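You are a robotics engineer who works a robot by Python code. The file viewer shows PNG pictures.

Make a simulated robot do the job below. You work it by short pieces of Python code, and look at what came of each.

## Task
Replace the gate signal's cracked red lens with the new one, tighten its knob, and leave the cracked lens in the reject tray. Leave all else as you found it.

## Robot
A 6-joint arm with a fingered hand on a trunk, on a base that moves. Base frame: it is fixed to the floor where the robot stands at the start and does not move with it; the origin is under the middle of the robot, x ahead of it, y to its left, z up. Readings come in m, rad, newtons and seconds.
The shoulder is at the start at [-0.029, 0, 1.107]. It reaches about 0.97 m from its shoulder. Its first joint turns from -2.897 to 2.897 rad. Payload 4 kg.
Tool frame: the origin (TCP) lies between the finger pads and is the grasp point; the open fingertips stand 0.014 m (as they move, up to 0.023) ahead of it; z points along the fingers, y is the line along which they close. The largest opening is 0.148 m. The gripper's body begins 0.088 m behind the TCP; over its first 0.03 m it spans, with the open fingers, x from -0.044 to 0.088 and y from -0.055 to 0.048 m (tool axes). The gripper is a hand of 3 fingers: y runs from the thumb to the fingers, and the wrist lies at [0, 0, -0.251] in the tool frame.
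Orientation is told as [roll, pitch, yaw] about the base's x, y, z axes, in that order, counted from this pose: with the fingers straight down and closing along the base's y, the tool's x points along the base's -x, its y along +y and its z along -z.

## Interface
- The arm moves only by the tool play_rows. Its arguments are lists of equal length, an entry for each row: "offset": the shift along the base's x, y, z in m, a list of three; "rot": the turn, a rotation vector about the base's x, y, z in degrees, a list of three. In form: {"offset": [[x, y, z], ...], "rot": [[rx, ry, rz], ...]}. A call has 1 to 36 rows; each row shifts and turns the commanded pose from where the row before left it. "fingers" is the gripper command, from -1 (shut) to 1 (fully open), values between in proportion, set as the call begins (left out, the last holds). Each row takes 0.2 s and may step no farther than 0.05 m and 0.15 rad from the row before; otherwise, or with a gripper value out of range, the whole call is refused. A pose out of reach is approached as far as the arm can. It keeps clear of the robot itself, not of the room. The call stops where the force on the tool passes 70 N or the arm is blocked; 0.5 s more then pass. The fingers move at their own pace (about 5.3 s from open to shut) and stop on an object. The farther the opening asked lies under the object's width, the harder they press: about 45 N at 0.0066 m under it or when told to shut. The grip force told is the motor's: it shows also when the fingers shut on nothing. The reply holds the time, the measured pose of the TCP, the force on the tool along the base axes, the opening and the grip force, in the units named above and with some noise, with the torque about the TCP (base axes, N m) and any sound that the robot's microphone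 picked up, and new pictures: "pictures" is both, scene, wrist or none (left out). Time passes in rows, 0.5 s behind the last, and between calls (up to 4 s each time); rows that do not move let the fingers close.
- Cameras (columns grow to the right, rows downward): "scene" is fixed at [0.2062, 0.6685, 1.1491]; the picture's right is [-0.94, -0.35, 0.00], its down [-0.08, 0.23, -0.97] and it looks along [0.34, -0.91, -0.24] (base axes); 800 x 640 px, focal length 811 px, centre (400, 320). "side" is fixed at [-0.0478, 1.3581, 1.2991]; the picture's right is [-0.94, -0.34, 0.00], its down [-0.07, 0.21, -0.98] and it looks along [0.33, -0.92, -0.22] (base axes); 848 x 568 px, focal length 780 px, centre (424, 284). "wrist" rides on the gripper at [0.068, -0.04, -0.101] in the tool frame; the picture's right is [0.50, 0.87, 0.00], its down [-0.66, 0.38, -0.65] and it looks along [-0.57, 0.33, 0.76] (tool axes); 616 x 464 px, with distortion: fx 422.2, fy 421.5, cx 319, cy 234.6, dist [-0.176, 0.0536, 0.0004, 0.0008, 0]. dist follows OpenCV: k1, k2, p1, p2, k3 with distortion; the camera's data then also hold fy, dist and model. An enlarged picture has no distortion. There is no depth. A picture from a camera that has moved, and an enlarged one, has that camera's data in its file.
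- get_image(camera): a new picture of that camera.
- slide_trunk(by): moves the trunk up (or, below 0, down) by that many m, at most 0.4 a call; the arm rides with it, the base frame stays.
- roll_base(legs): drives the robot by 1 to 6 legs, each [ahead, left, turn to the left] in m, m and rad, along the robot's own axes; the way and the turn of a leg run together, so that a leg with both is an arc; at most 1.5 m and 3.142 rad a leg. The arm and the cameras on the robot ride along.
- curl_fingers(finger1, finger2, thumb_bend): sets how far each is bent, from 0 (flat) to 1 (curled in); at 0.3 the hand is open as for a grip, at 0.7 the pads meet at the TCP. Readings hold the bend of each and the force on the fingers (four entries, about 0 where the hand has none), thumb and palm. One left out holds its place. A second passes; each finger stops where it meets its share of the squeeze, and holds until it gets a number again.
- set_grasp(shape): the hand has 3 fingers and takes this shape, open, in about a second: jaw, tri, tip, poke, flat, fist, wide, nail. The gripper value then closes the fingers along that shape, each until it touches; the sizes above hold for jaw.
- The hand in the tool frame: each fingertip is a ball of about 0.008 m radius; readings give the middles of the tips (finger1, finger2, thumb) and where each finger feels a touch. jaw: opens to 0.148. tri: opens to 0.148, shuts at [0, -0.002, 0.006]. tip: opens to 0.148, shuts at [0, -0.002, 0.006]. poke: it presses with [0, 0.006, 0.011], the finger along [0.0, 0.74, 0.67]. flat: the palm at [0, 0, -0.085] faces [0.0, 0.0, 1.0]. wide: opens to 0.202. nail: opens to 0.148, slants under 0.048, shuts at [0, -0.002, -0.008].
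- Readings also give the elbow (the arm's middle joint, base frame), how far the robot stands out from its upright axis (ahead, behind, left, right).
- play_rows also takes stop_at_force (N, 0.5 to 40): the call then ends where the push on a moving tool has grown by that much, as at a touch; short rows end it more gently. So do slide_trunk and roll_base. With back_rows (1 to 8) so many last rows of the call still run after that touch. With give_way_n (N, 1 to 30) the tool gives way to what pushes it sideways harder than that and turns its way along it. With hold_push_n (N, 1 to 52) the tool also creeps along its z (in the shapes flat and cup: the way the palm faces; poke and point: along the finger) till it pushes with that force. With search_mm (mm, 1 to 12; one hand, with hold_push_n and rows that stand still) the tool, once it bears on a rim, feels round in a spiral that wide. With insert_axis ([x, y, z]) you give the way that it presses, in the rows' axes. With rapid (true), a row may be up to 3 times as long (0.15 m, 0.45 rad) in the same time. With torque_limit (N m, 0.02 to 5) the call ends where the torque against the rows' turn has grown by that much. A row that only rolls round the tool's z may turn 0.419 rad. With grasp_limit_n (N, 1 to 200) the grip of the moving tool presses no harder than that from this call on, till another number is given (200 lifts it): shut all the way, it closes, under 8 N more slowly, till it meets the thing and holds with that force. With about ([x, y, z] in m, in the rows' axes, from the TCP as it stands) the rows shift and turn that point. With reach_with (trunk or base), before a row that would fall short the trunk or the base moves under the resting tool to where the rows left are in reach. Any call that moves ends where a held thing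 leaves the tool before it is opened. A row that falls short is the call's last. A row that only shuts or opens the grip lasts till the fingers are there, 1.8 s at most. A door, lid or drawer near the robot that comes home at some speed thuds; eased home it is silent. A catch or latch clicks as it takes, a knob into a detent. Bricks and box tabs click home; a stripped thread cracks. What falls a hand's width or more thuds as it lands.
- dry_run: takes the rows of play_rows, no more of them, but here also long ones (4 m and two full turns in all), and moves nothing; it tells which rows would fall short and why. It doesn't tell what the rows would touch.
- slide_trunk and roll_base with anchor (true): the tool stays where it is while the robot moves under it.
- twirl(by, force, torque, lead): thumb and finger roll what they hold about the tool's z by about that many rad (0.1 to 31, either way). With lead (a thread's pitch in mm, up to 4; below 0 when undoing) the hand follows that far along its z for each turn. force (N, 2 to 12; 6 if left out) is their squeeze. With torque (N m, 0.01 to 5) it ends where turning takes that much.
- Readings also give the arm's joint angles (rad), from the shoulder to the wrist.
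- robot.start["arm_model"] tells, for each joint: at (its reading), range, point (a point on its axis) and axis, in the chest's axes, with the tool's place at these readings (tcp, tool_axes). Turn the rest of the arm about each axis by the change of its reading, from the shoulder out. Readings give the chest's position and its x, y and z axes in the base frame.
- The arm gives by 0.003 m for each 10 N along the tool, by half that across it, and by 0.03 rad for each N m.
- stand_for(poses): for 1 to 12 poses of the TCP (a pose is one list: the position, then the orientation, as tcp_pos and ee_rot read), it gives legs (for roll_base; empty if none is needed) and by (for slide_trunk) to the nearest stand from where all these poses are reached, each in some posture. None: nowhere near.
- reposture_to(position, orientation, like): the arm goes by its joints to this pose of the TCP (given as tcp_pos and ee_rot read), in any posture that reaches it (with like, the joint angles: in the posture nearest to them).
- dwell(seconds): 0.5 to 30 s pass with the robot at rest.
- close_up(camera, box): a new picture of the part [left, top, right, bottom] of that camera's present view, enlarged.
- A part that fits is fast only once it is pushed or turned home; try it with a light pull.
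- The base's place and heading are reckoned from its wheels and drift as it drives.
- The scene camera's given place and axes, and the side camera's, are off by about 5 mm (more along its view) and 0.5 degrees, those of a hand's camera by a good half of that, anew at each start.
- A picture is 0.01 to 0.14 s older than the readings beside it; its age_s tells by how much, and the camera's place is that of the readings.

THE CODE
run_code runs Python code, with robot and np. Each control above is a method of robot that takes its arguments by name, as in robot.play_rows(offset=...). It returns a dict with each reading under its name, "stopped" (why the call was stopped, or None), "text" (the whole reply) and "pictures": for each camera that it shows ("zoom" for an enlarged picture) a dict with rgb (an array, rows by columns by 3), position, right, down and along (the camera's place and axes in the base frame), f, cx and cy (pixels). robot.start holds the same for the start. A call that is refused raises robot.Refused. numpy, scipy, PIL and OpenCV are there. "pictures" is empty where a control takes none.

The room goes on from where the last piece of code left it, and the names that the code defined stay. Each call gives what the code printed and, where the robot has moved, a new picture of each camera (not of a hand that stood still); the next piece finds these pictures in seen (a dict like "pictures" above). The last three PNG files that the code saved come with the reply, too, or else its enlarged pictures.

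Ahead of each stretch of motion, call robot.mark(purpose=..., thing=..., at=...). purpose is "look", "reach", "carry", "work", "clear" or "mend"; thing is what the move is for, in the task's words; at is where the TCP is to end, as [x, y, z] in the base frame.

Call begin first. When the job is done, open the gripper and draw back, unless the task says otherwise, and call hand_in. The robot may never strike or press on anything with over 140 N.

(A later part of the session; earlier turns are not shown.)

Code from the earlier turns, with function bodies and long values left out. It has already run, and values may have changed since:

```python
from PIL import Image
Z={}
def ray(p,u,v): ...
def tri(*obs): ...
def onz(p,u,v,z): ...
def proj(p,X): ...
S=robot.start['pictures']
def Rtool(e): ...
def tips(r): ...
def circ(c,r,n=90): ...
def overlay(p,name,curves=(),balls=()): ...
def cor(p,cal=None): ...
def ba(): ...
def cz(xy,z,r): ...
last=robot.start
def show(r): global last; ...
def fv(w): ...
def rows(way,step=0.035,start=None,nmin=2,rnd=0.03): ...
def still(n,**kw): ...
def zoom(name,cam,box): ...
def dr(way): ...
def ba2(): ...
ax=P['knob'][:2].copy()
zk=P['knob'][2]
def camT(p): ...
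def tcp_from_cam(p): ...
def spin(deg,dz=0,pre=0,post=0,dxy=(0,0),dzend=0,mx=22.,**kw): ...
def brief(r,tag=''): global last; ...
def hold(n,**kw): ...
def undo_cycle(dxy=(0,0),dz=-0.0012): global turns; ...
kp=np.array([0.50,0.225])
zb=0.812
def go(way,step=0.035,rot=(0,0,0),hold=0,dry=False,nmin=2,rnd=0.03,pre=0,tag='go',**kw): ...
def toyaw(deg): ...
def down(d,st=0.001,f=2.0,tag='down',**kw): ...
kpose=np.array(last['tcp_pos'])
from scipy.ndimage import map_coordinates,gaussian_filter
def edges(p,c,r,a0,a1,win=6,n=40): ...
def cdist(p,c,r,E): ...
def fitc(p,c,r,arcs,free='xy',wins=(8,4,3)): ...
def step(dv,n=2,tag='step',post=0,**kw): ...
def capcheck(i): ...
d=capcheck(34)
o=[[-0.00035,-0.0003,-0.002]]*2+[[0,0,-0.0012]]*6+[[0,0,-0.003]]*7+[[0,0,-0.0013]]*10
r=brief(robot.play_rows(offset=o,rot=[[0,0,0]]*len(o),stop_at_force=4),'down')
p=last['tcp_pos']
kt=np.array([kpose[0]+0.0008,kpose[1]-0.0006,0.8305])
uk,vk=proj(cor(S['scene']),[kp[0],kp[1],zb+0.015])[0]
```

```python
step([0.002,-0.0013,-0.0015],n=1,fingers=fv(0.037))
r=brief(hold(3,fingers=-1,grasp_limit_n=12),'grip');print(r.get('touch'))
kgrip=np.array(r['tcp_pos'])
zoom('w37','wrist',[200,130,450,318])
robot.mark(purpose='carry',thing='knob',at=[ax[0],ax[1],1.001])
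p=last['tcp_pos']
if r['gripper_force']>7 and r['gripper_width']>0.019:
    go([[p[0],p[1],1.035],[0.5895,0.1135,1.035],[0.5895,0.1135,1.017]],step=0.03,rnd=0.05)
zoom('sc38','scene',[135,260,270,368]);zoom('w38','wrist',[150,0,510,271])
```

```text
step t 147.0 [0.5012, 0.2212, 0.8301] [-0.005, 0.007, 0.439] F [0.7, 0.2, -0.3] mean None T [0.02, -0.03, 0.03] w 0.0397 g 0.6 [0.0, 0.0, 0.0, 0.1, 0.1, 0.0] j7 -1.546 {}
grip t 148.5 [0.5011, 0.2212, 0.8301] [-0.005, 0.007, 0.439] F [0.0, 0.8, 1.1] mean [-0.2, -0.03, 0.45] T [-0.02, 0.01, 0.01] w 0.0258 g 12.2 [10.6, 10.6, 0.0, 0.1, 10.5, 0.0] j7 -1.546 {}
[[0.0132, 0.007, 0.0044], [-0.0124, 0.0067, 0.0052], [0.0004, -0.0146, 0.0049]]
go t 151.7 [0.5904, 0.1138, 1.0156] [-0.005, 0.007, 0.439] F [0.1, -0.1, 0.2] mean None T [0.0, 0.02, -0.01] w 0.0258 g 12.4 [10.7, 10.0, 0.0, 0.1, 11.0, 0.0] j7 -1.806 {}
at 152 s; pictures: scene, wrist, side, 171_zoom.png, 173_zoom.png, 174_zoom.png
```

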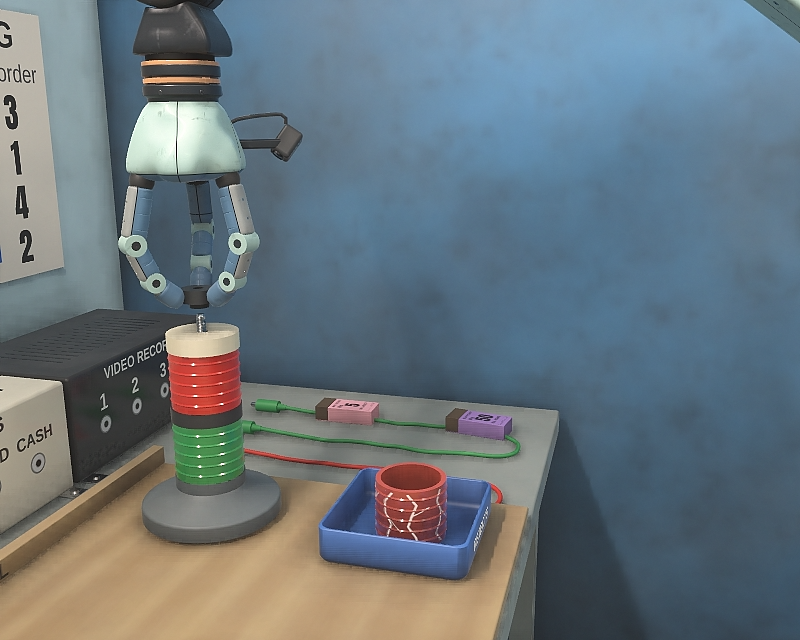

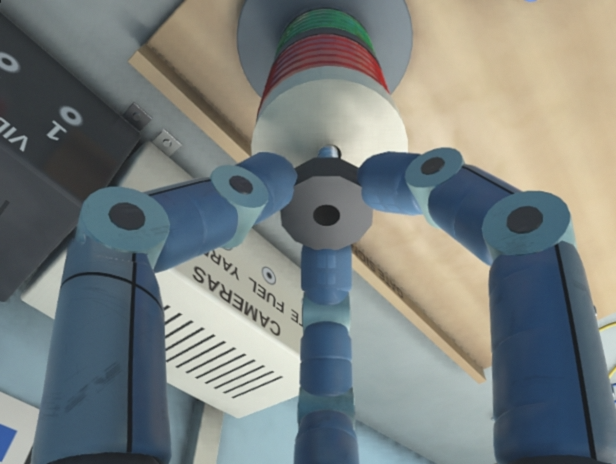

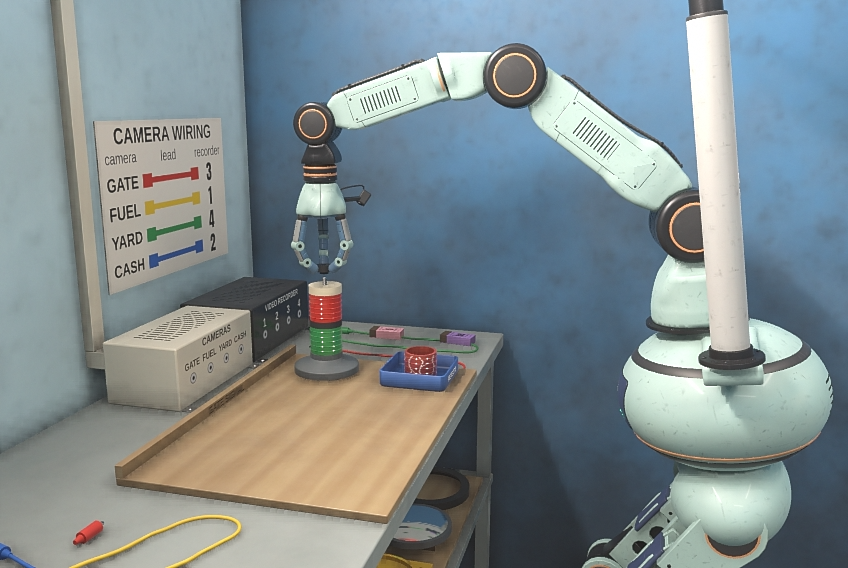

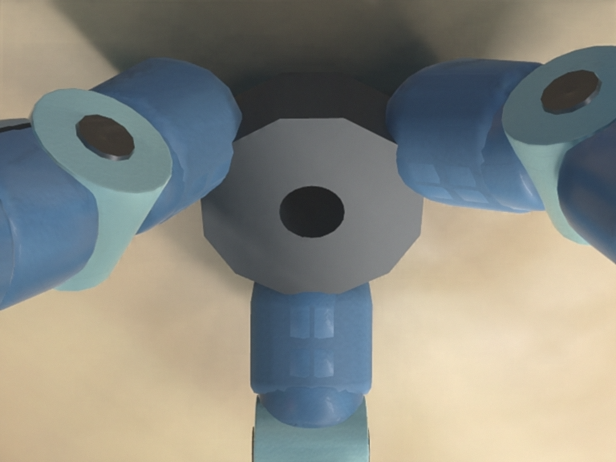

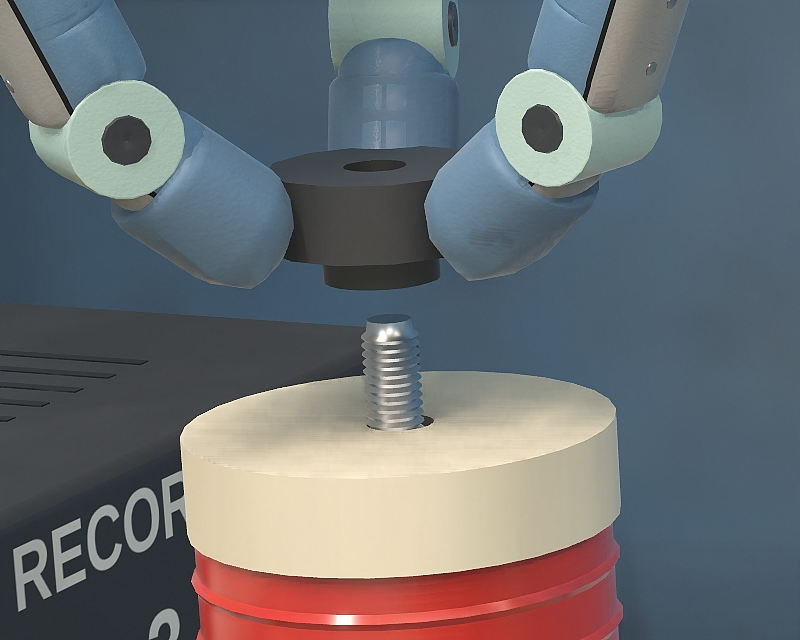

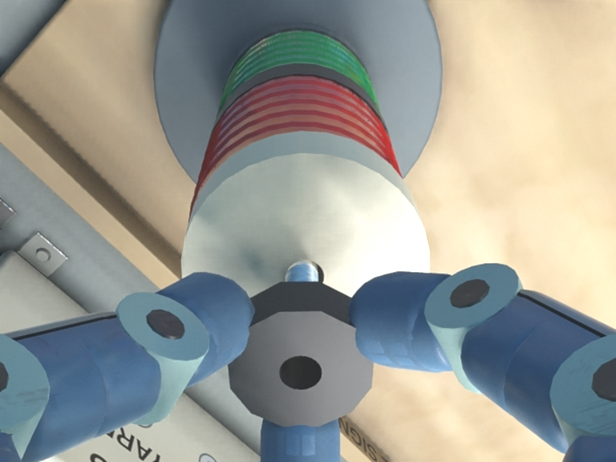

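```python
sc=cor(Z['sc38']);w=cor(Z['w38'])
A=fitc(sc,[*ax,0.9975],0.008,[(35,215)],'xz',(8,4,3));print('neck low',A,(A[0][:2]-ax)@[.823,.568])
print('rod top px',proj(sc,[*ax,0.9925]),'knob top px if on axis',proj(sc,[*ax,A[0][2]+0.016]))
C=fitc(w,[*ax,0.9017],0.030,[(190,280)],'xy');print('spacer',C)
E=fitc(w,onz(w,300.5,372.5,A[0][2]+0.016),0.0044,[(0,360)],'xyr',(4,3));print('hole',E)
Rr=onz(w,302.5,277,0.9777);print('rod base',Rr)
wl=np.array([-.819,.574]);print((E[0][:2]-C[0][:2]),(E[0][:2]-C[0][:2])@wl,(E[0][:2]-Rr[:2])@wl)
d=np.linalg.solve([[.823,.568],wl],[(A[0][:2]-ax)@[.823,.568],(E[0][:2]-Rr[:2])@wl]);print(d)
```

```text
neck low (array([0.5901, 0.114 , 0.9988, 0.008 ]), 0.25378735428132587) 0.00047021350278033335
rod top px [[388.1813 320.8278]] knob top px if on axis [[378.0182 165.6373]]
spacer (array([0.5893, 0.114 , 0.9017, 0.03  ]), 0.3644630051816611)
hole (array([0.5903, 0.114 , 1.0148, 0.0043]), 0.24435633687867442)
rod base [0.5891 0.114  0.9777]
[ 0.001 -0.   ] -0.0008141510156149437 -0.0010284149298525587
[ 0.0009 -0.0005]
at 152 s; pictures: none, as the robot has not moved
```

```python
o=[[-0.0004,0.00025,-0.002]]*2+[[0,0,-0.0012]]*14
r=brief(robot.play_rows(offset=o,rot=[[0,0,0]]*len(o),stop_at_force=3),'down')
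def knobz(i,box=[135,260,270,368]):
    zoom(f'sc{i}','scene',box);zoom(f'w{i}','wrist',[200,130,450,318])
knobz(39)
sc=cor(Z['sc39'])
A=fitc(sc,[*ax,last['tcp_pos'][2]-0.0172],0.008,[(60,190)],'xz',(8,4,3));print('neck low',A,(A[0][:2]-ax)@[.823,.568])
```

```text
down t 154.9 [0.5902, 0.1149, 0.9997] [-0.005, 0.007, 0.439] F [1.6, -0.2, 0.4] mean None T [-0.01, 0.0, 0.0] w 0.0254 g 12.5 [10.2, 10.0, 0.0, 0.1, 11.9, 0.0] j7 -1.803 {'stopped': "stopped in row 14: the force on the tool changed by as much as was asked; the commanded pose now lies on the row's line, as far along as the tool got", 'stopped in row 14': "the force on the tool changed by as much as was asked; the commanded pose now lies on the row's line, as far along as the tool got"}
neck low (array([0.5895, 0.114 , 0.9827, 0.008 ]), 0.24948898639458283) -7.126727444499281e-05
at 155 s; pictures: scene, wrist, side, 177_zoom.png, 178_zoom.png
```

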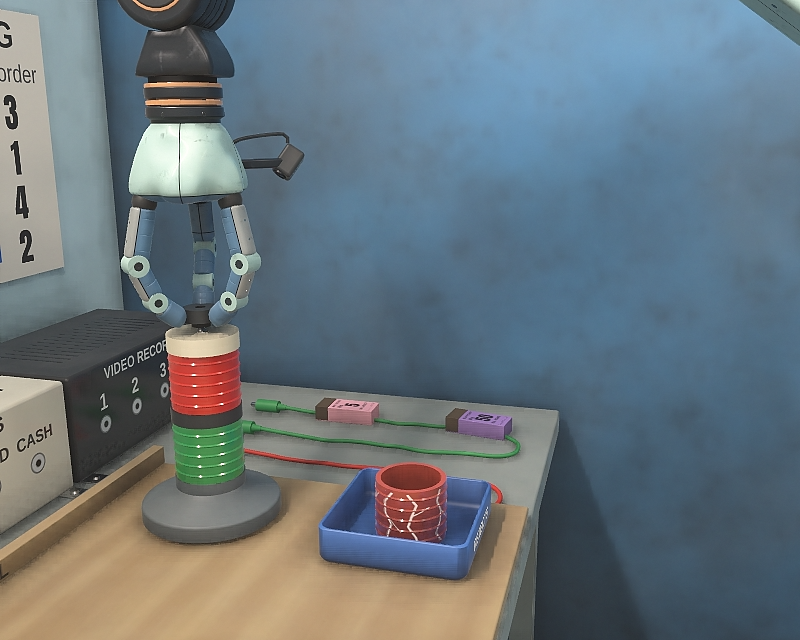

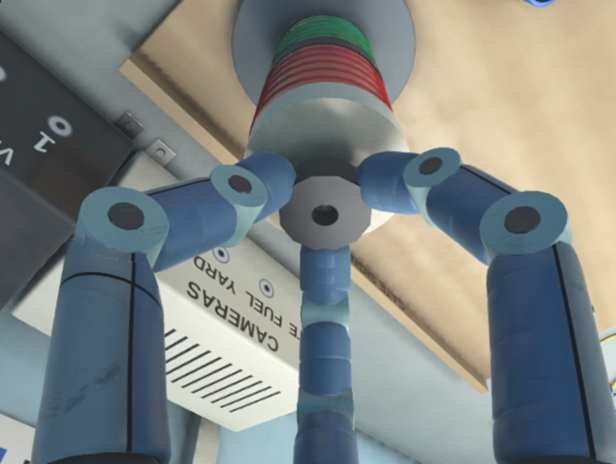

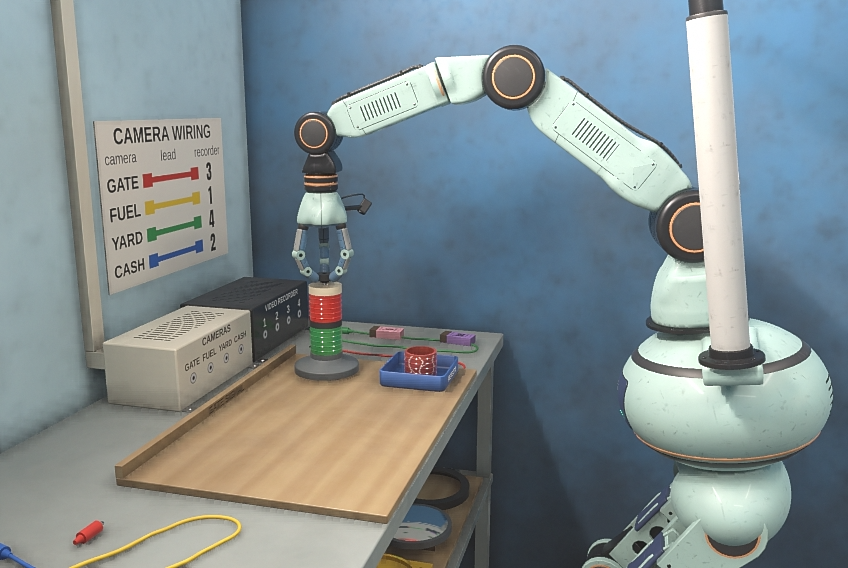

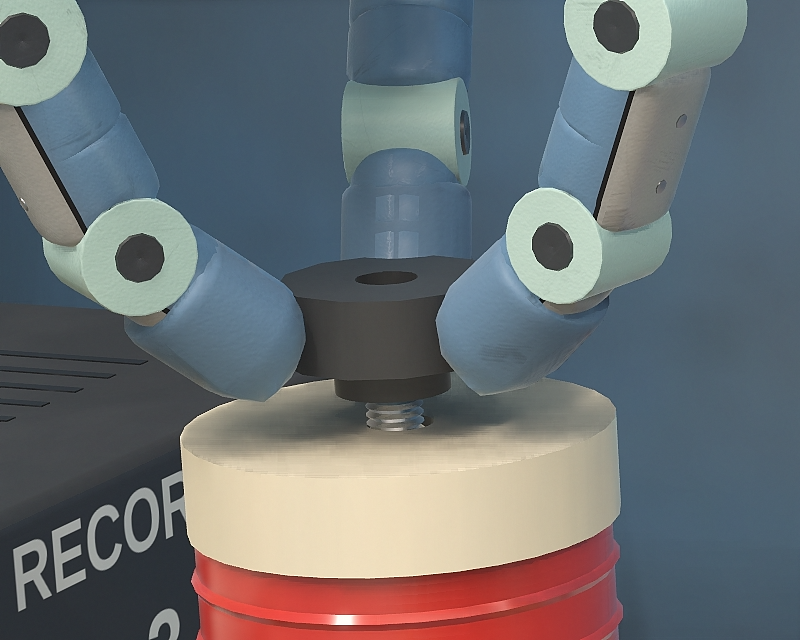

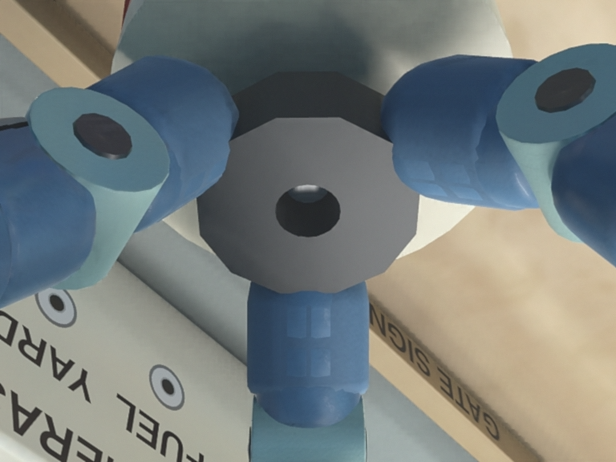

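```python
robot.mark(purpose='work',thing='knob',at=[ax[0],ax[1],0.995])
deg=np.degrees(2.86-last['joint angles'][-1])
n=int(np.ceil(deg/18))+1;v=np.ones(n);v[0]=v[-1]=.5;v/=v.sum()
o=[[0,0,-0.00125*deg/360*x] for x in v];o[0][2]-=0.0008;o[0][0]+=0.0003
r=brief(robot.play_rows(offset=o+[[0,0,0]]*2,rot=[[0,0,-deg*x] for x in v]+[[0,0,0]]*2,torque_limit=0.2),'stroke')
tin=deg/360
knobz(40)
```

```text
stroke t 158.7 [0.5883, 0.1139, 0.9987] [0.001, 0.006, 2.057] F [-0.5, -0.9, -1.0] mean [-0.63, -0.26, -0.23] T [0.0, -0.02, 0.01] w 0.0256 g 11.5 [11.5, 9.2, 0.1, 0.0, 11.4, 0.0] j7 2.864 {}
at 159 s; pictures: scene, wrist, side, 181_zoom.png, 182_zoom.png
```

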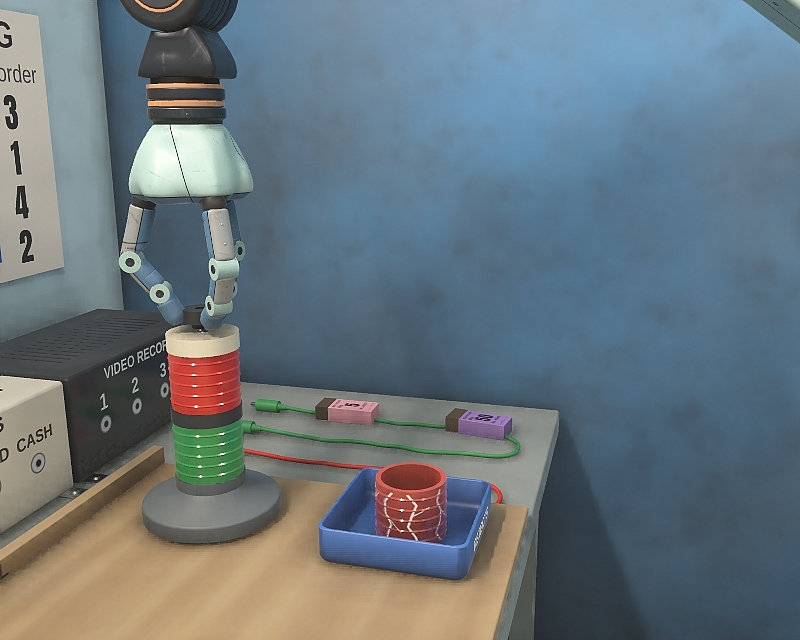

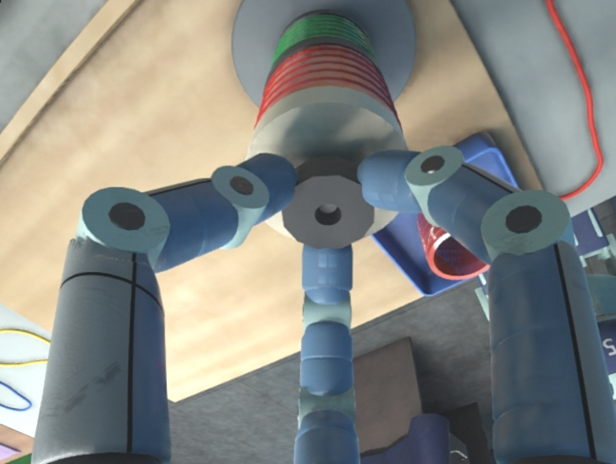

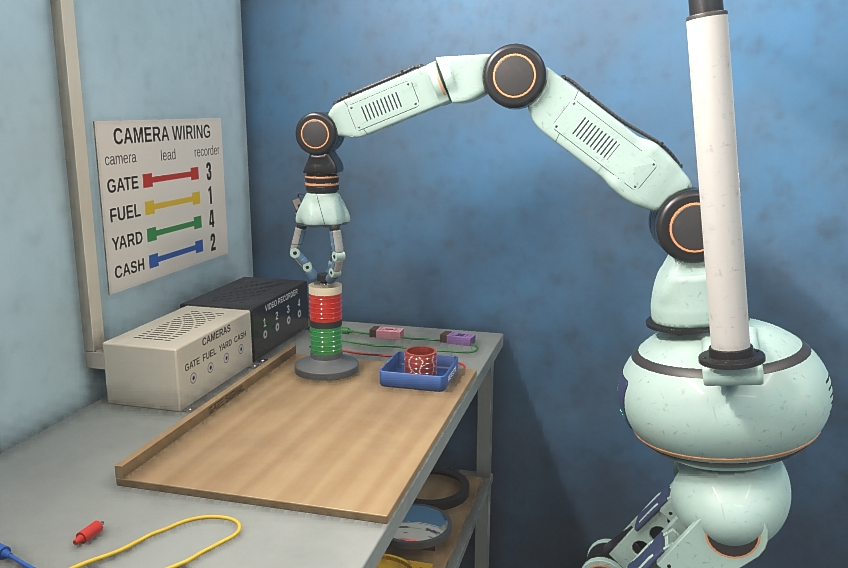

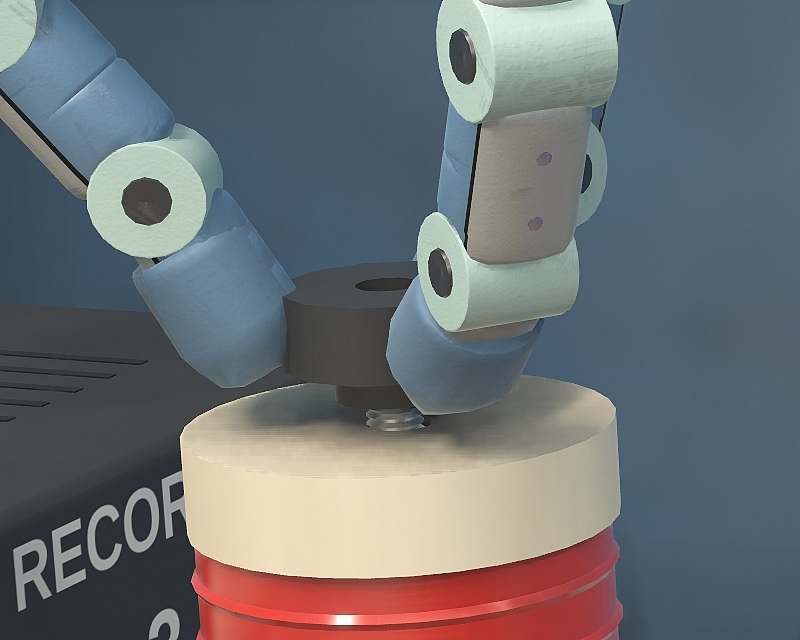

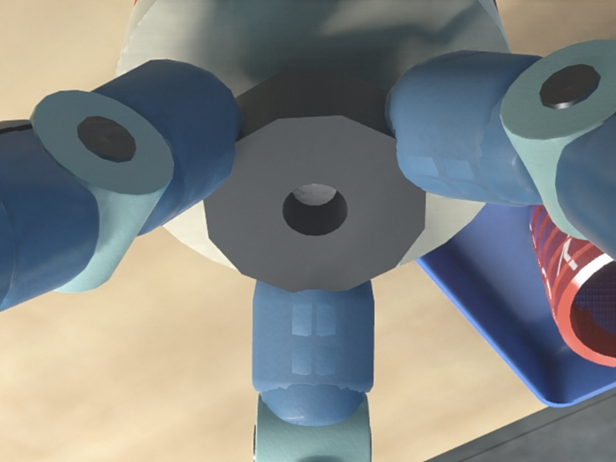

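```python
for i in range(3):
    r=brief(spin(np.degrees(2.86+last['joint angles'][-1]),pre=1,fingers=fv(0.040)),'rewind')
    if r['stopped']: break
    r=brief(hold(2,fingers=-1,grasp_limit_n=12),'grip')
    r=brief(spin(-327,dz=-0.00122,post=0,torque_limit=0.15),'stroke')
    if r['stopped'] or np.linalg.norm(r['wrist_force'])>6: break
    tin+=327/360
print(tin)
knobz(41)
sc=cor(Z['sc41']);print(proj(sc,[*ax,zk]),proj(sc,[*ax,zk+0.001]))
```

```text
rewind t 163.2 [0.5895, 0.1159, 0.9982] [0.0, 0.009, 1.503] F [0.0, -0.4, -1.0] mean None T [-0.01, -0.01, -0.02] w 0.0406 g 0.1 [0.0, 0.1, 0.0, 0.1, 0.1, 0.0] j7 -2.866 {}
grip t 164.6 [0.5891, 0.1155, 0.998] [0.0, 0.009, 1.497] F [-1.0, -0.4, 0.3] mean [-0.35, -0.54, 0.14] T [-0.03, -0.01, -0.01] w 0.0245 g 8.3 [8.3, 7.1, 0.1, 0.1, 7.2, 0.1] j7 -2.861 {}
stroke t 168.2 [0.5882, 0.1142, 0.9967] [0.002, 0.007, 2.071] F [-2.4, -3.3, -0.5] mean None T [-0.03, 0.03, 0.01] w 0.0249 g 12.3 [12.7, 10.6, 0.0, 0.0, 11.0, 0.0] j7 2.848 {}
rewind t 172.6 [0.5888, 0.1154, 0.9974] [0.002, 0.007, 1.502] F [0.0, 0.1, -0.4] mean None T [-0.02, -0.03, 0.01] w 0.0419 g 0.1 [0.1, 0.0, 0.1, 0.1, 0.0, 0.1] j7 -2.864 {}
grip t 174.4 [0.5889, 0.1149, 0.997] [0.002, 0.007, 1.496] F [0.9, -1.3, 0.1] mean [-0.13, -0.45, 0.18] T [0.0, 0.0, -0.05] w 0.0264 g 10.0 [8.4, 7.6, 0.0, 0.0, 8.0, 0.0] j7 -2.859 {}
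stroke t 178.1 [0.5899, 0.1146, 0.9954] [0.002, 0.006, 2.067] F [-1.7, -2.0, -0.9] mean None T [-0.07, 0.0, 0.04] w 0.0256 g 11.6 [12.2, 10.8, 0.0, 0.0, 8.3, 0.0] j7 2.85 {}
rewind t 182.5 [0.59, 0.1159, 0.996] [-0.004, 0.002, 1.504] F [0.0, 1.1, -0.3] mean None T [0.02, -0.02, 0.0] w 0.0395 g 0.0 [0.0, 0.1, 0.1, 0.0, 0.0, 0.0] j7 -2.869 {}
grip t 184.4 [0.5911, 0.1153, 0.9958] [-0.004, 0.002, 1.503] F [1.5, -0.2, 0.5] mean [0.78, 0.09, 0.09] T [0.01, 0.01, 0.01] w 0.025 g 10.3 [8.4, 6.9, 0.1, 0.0, 9.0, 0.1] j7 -2.866 {}
stroke t 188.1 [0.5889, 0.1152, 0.9944] [-0.002, 0.002, 2.071] F [-0.8, 3.0, 0.9] mean None T [0.0, 0.02, 0.02] w 0.0252 g 12.0 [11.3, 10.1, 0.0, 0.1, 11.2, 0.1] j7 2.845 {}
3.467139499637508
[[387.6452 312.6416]] [[387.192  305.7204]]
at 188 s; pictures: scene, wrist, side, 193_zoom.png, 194_zoom.png
```

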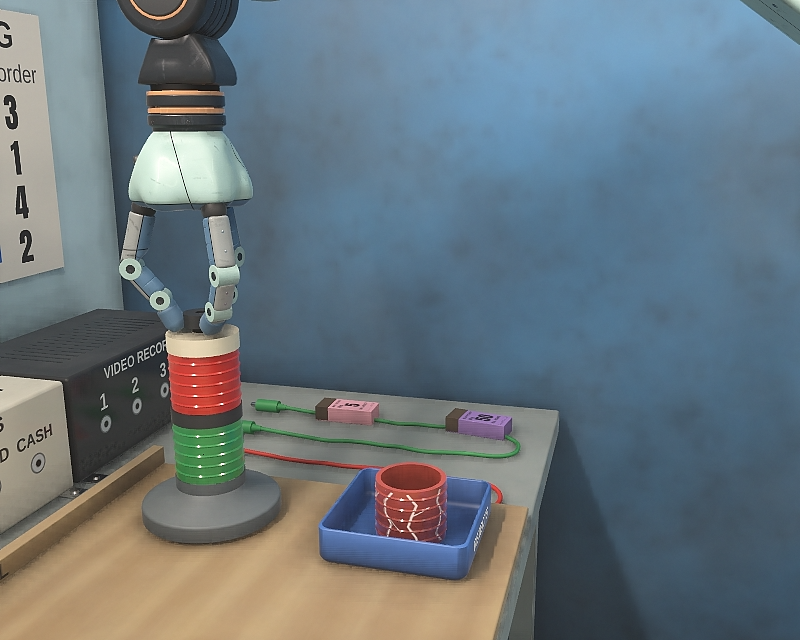

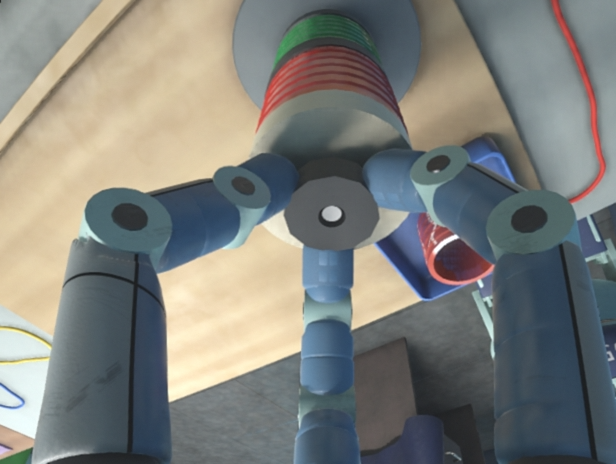

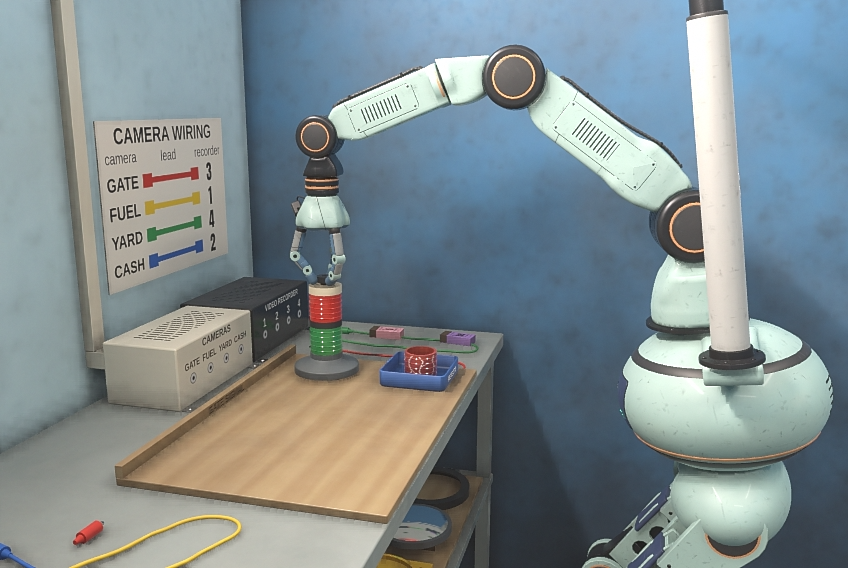

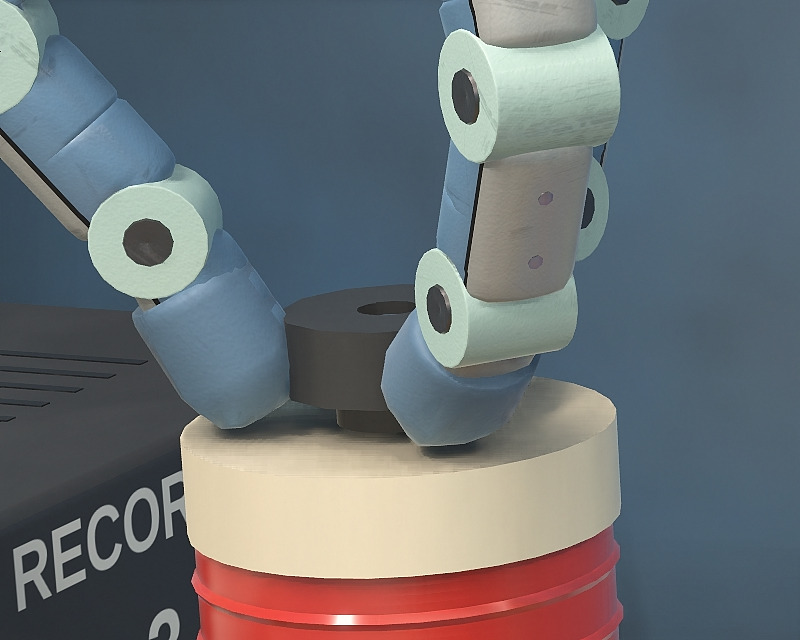

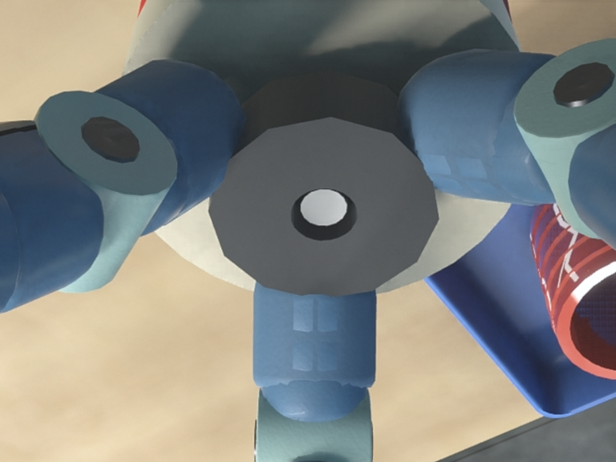

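```python
zoom('scb0','scene',[135,440,290,564])
r=brief(spin(312,dz=0.001,pre=1,fingers=fv(0.040)),'rewind')
r=brief(hold(3,fingers=-1,grasp_limit_n=22),'grip')
ang=[9]+[18]*6+[10,6]+[4]*27
r=brief(robot.play_rows(offset=[[0,0,-0.00125*a/360] for a in ang],rot=[[0,0,-a] for a in ang],torque_limit=0.3),'tighten')
knobz(42);zoom('scb1','scene',[135,440,290,564])
```

```text
rewind t 192.5 [0.5888, 0.1144, 0.9956] [0.001, 0.006, 1.242] F [0.4, 0.6, 0.4] mean None T [-0.01, -0.03, 0.01] w 0.0405 g 0.1 [0.1, 0.1, 0.1, 0.0, 0.0, 0.1] j7 -2.606 {}
grip t 194.3 [0.5912, 0.116, 0.9955] [-0.001, 0.009, 1.24] F [0.5, 1.9, 0.8] mean [0.23, 0.39, -0.06] T [-0.02, -0.02, 0.0] w 0.0256 g 16.0 [13.3, 13.1, 0.1, 0.1, 12.2, 0.0] j7 -2.604 {}
tighten t 201.9 [0.5891, 0.1154, 0.9952] [-0.003, 0.001, -2.967] F [-2.9, 0.4, 0.1] mean None T [-0.01, 0.01, 0.08] w 0.0256 g 22.1 [23.1, 20.2, 0.0, 0.0, 18.6, 0.0] j7 1.597 {}
at 202 s; pictures: scene, wrist, side, 200_zoom.png, 201_zoom.png, 202_zoom.png
```

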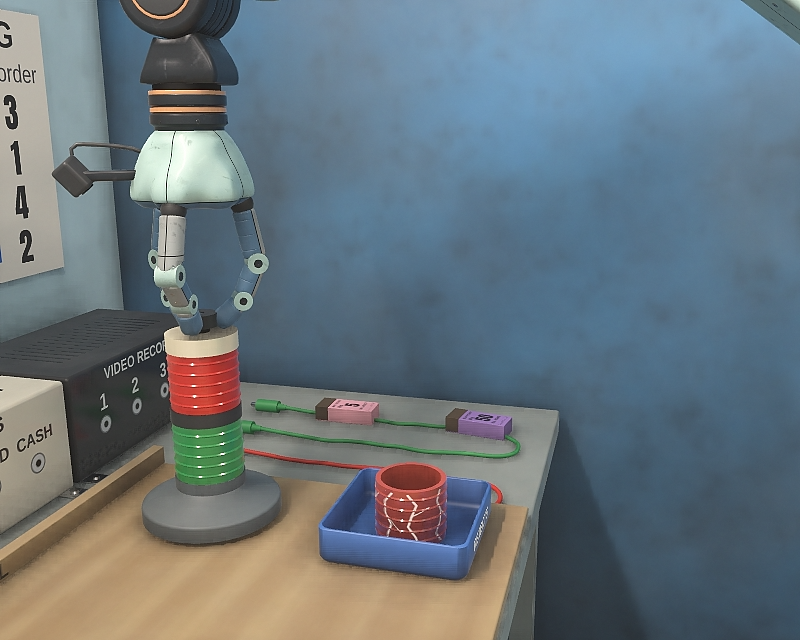

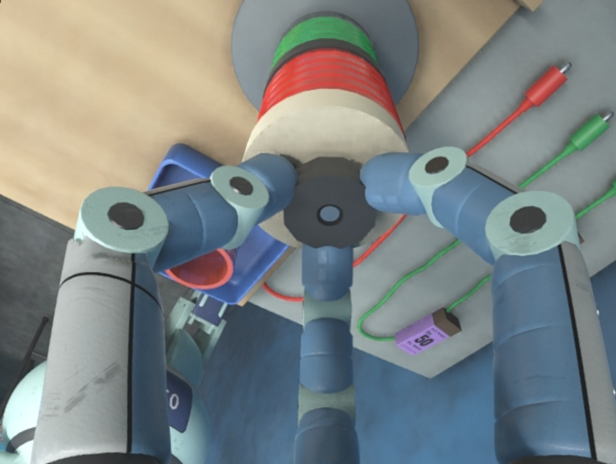

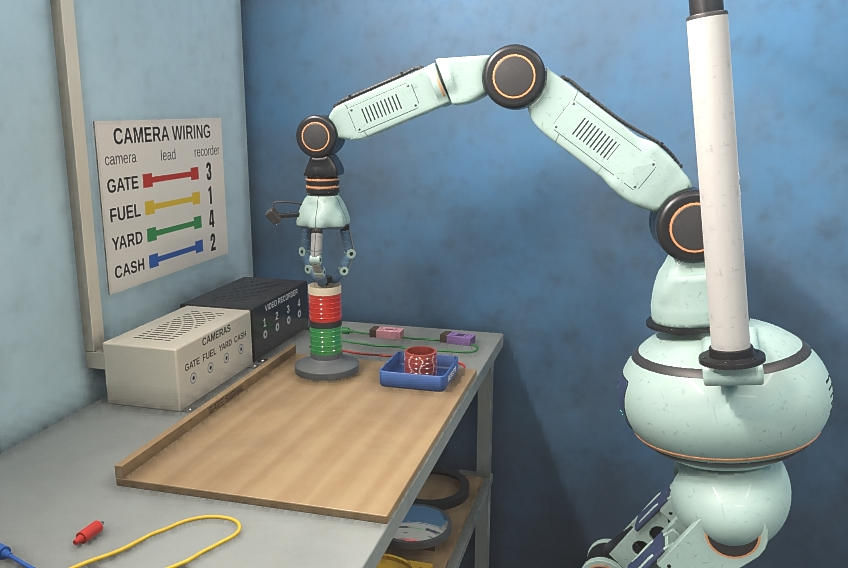

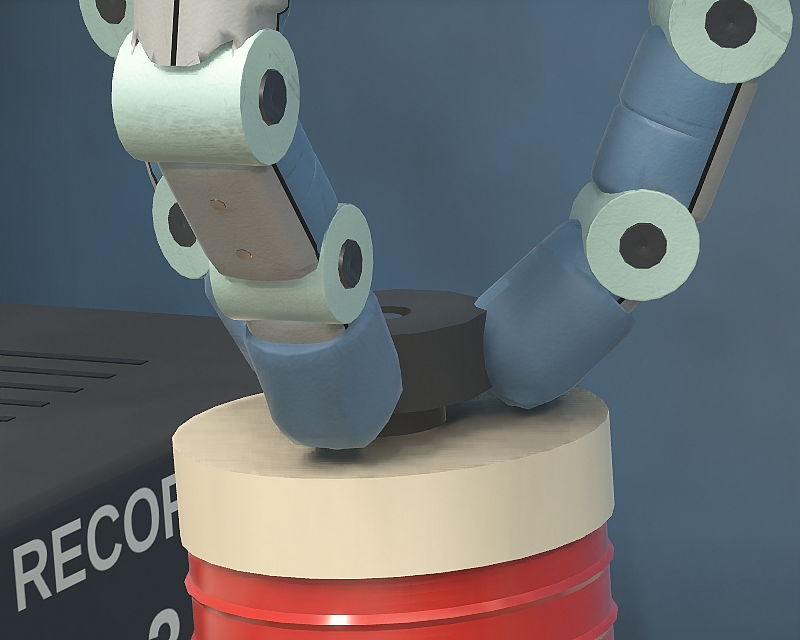

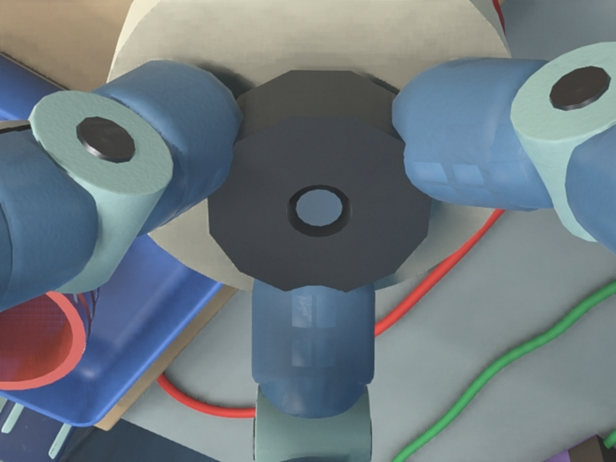

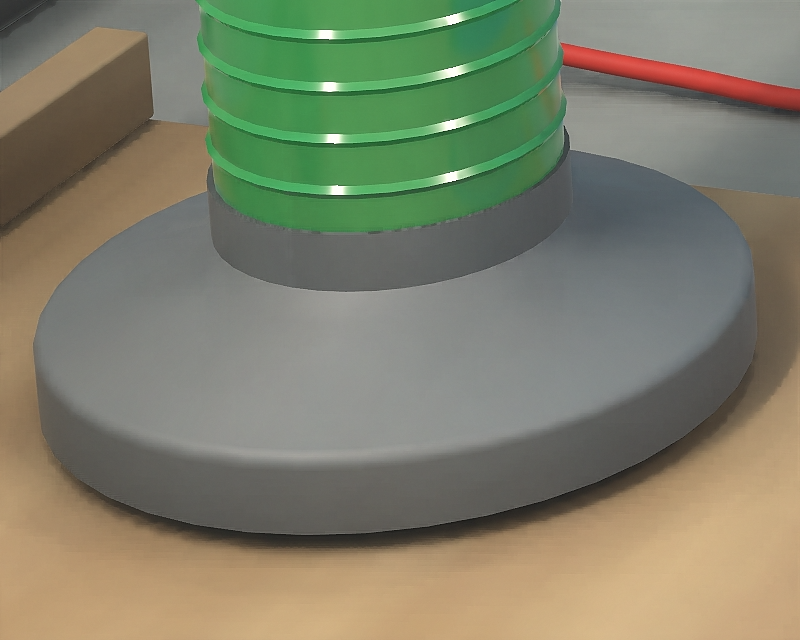

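```python
def enh(a,g=3):
    a=a.astype(float);b=gaussian_filter(a,(12,12,0));return np.clip(b+g*(gaussian_filter(a,(1,1,0))-b),0,255).astype(np.uint8)
Image.fromarray(np.hstack([enh(Z['scb0']['rgb'],5),enh(Z['scb1']['rgb'],5)])).save('a.png')
Image.fromarray(np.clip(128+4*(Z['scb1']['rgb'].astype(int)-Z['scb0']['rgb']),0,255).astype(np.uint8)).save('b.png')
Image.fromarray(np.hstack([enh(Z['sc41']['rgb'],5),enh(Z['sc42']['rgb'],5)])).save('c.png')
print(last['text'])
```

```text
t: 201.9
tcp_pos: [0.5891, 0.1154, 0.9952]
ee_rot: [-0.003, 0.001, -2.967]
wrist_force: [-2.9, 0.4, 0.1]
ft_torque: [-0.01, 0.01, 0.08]
gripper_width: 0.0256
gripper_force: 22.1
shape: tip
bend: [0.64, 0.65, 0.63]
finger forces: [23.1, 20.2, 0.0, 0.0, 18.6, 0.0]
fingertips: [[0.018, 0.0092, 0.0046], [-0.0155, 0.0094, 0.005], [-0.0001, -0.0194, 0.0055]]
touch: [[0.0129, 0.0093, 0.0054], [-0.0101, 0.0066, 0.0052], [0.0024, -0.014, 0.0055]]
joint angles: [-0.19, 0.651, 0.0, 1.164, -0.028, 1.182, 1.597]
elbow: [0.2607, 0.0479, 1.342]
joints allow a turn about the tool's z of: [1.396, -4.538]
trunk travel left (down, up): [-0.258, 0.059]
robot x, y, heading: [0.0045, 0.0031, -0.001]
stands out: [0.675, 0.289, 0.352, 0.26]
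chest position: [-0.0576, -0.0004, 1.1115]
chest axes: [[0.989, 0.0, -0.1478], [0.0, 1.0, -0.0001], [0.1478, 0.0001, 0.989]]
at 202 s; pictures: a.png, b.png, c.png
```

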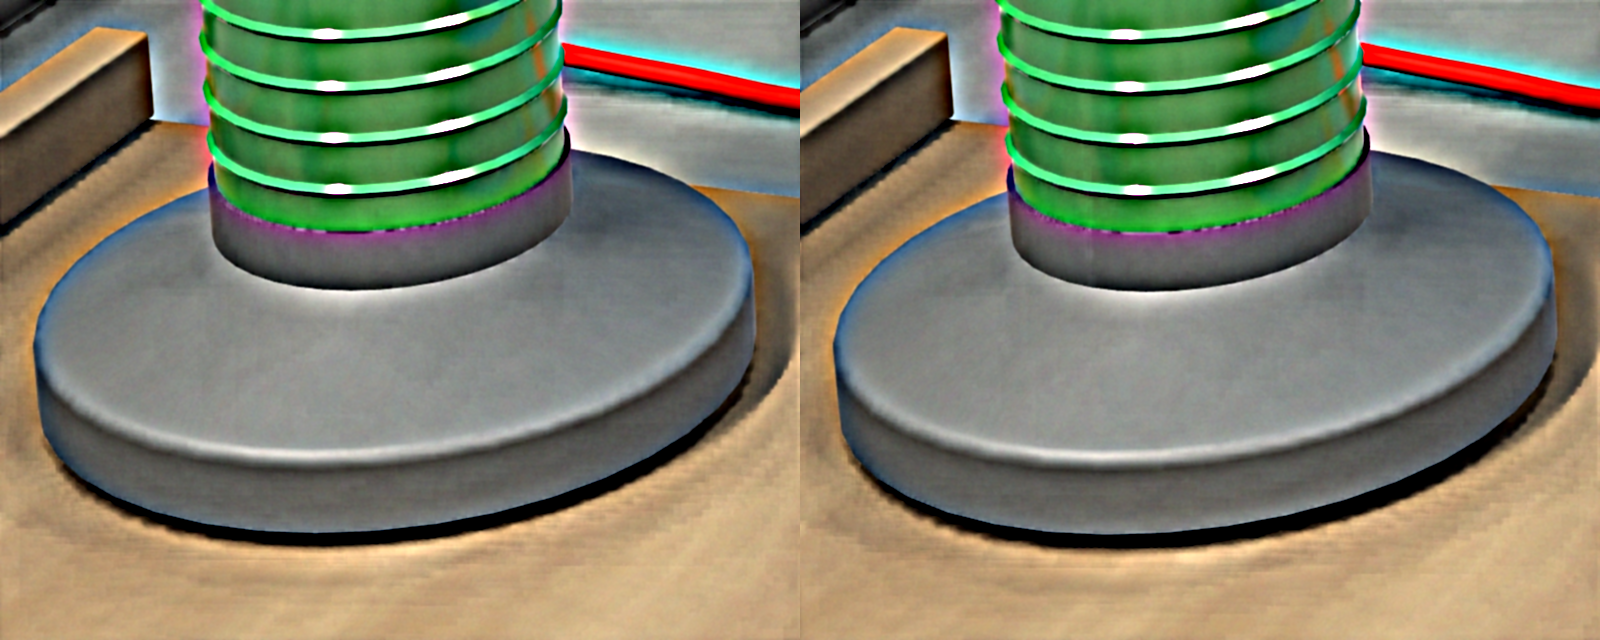

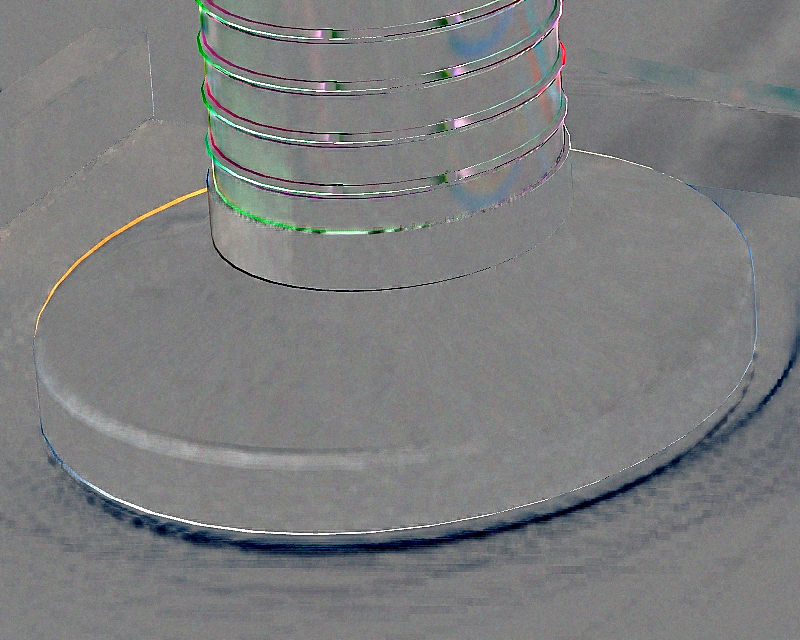

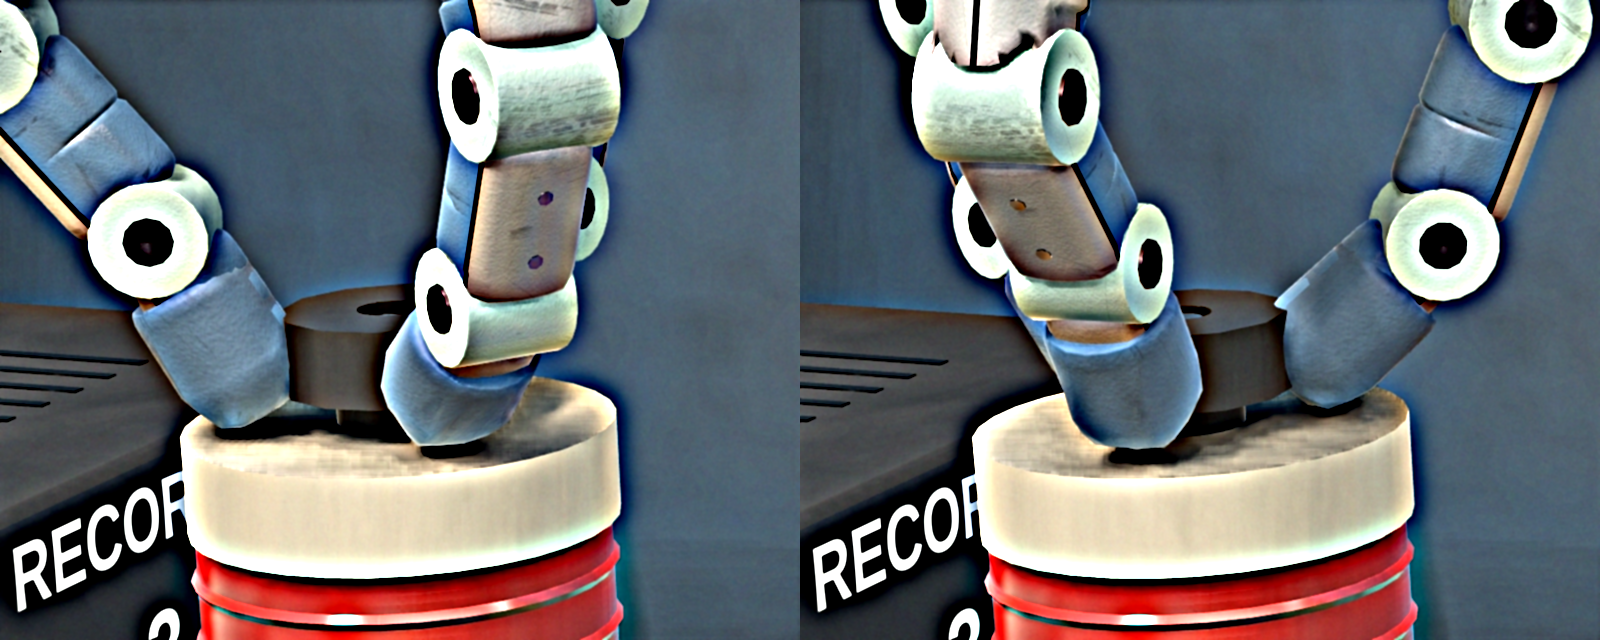

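```python
def avgzoom(name,cam,box,n=6):
    L=[robot.close_up(camera=cam,box=box)['pictures']['zoom'] for _ in range(n)]
    p=dict(L[0]);p['rgb']=np.mean([l['rgb'] for l in L],0);p['cam']=cam;Z[name]=p;return p
avgzoom('scb2','scene',[135,440,290,564]);avgzoom('w43','wrist',[200,0,460,196]);avgzoom('w44','wrist',[200,70,460,266])
def facets(p,c,r,a0,a1,win=4,Ns=range(20,66),top=3):
    E=edges(p,np.array(c),r,a0,a1,win,n=int(abs(a1-a0)*3))
    X=np.array([onz(p,u,v,c[2]) for u,v in E])-c;a=np.unwrap(np.arctan2(X[:,1],X[:,0]));rr=np.hypot(X[:,0],X[:,1])
    t=(a-a.mean())/np.ptp(a);B=np.stack([t**k for k in range(5)],1);out=[]
    for N in Ns:
        M=np.c_[B,np.cos(N*a),np.sin(N*a)];ok=np.ones(len(a),bool)
        for _ in range(3):
            s=np.linalg.lstsq(M[ok],rr[ok],rcond=None)[0];e=rr-M@s;ok=np.abs(e)<3*1.48*np.median(np.abs(e))
        out.append((round(1000*np.hypot(*s[-2:]),3),N,round(np.degrees(np.arctan2(s[-1],s[-2]))/N%(360/N),2),round(1000*e[ok].std(),3)))
    return [tuple(map(float,o)) for o in sorted(out,reverse=True)[:top]]
for k in('scb0','scb2'):
    p=cor(Z[k])
    F=fitc(p,[*ax,0.8145],0.060,[(55,200)],'xyzr',(10,5,3));print(k,'foot',F,facets(p,F[0][:3],F[0][3],55,200))
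    G=fitc(p,[*ax,0.8405],0.030,[(55,190)],'xyz',(10,5,3));print(k,'collar',G,facets(p,G[0][:3],.03,55,190))
    overlay(p,'a.png' if k=='scb0' else 'b.png',[circ(F[0][:3],F[0][3]),circ(G[0][:3],.03)])
for k in('sc14','sc38','sc41','sc42'):
    p=cor(Z[k]);F=fitc(p,[*ax,0.9637],0.030,[(50,200)],'xyz',(10,5,3));print(k,'cap',F,facets(p,F[0][:3],.03,50,200))
Image.fromarray(Z['w43']['rgb'].astype(np.uint8)).save('c.png')
```

```text
scb0 foot (array([ 1.1588, -0.7116,  0.3187,  0.1486]), 0.2417646173443918) [(0.18, 40.0, 1.7, 0.159), (0.149, 41.0, 4.82, 0.174), (0.121, 39.0, 7.69, 0.185)]
scb0 collar (array([0.5898, 0.1138, 0.8418, 0.03  ]), 0.22933606445275911) [(0.048, 40.0, 1.85, 0.072), (0.044, 41.0, 4.66, 0.074), (0.036, 39.0, 8.09, 0.076)]
scb2 foot (array([0.3932, 0.3993, 0.9865, 0.0295]), 0.3075932824413063) [(0.036, 40.0, 0.75, 0.031), (0.034, 41.0, 3.92, 0.032), (0.024, 39.0, 6.65, 0.036)]
scb2 collar (array([0.5888, 0.1158, 0.8428, 0.03  ]), 0.2516301183628735) [(0.041, 41.0, 3.93, 0.069), (0.04, 40.0, 1.2, 0.069), (0.03, 42.0, 6.44, 0.072)]
sc14 cap (array([0.5908, 0.1122, 0.9633, 0.03  ]), 0.24502590077975916) [(0.06, 32.0, 1.6, 0.103), (0.052, 33.0, 5.22, 0.105), (0.044, 31.0, 9.25, 0.107)]
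sc38 cap (array([0.5896, 0.1127, 0.9634, 0.03  ]), 0.2517434926024389) [(0.062, 32.0, 1.39, 0.093), (0.055, 33.0, 5.1, 0.095), (0.04, 31.0, 9.11, 0.099)]
sc41 cap (array([0.5898, 0.1123, 0.9632, 0.03  ]), 0.10723320740489053) [(0.051, 32.0, 0.87, 0.101), (0.041, 31.0, 8.15, 0.104), (0.038, 33.0, 4.79, 0.104)]
sc42 cap (array([0.5885, 0.1165, 0.9645, 0.03  ]), 0.06762110455959228) [(0.054, 33.0, 4.02, 0.095), (0.051, 32.0, 0.24, 0.095), (0.034, 34.0, 7.6, 0.099)]
at 202 s; pictures: a.png, b.png, c.png
```

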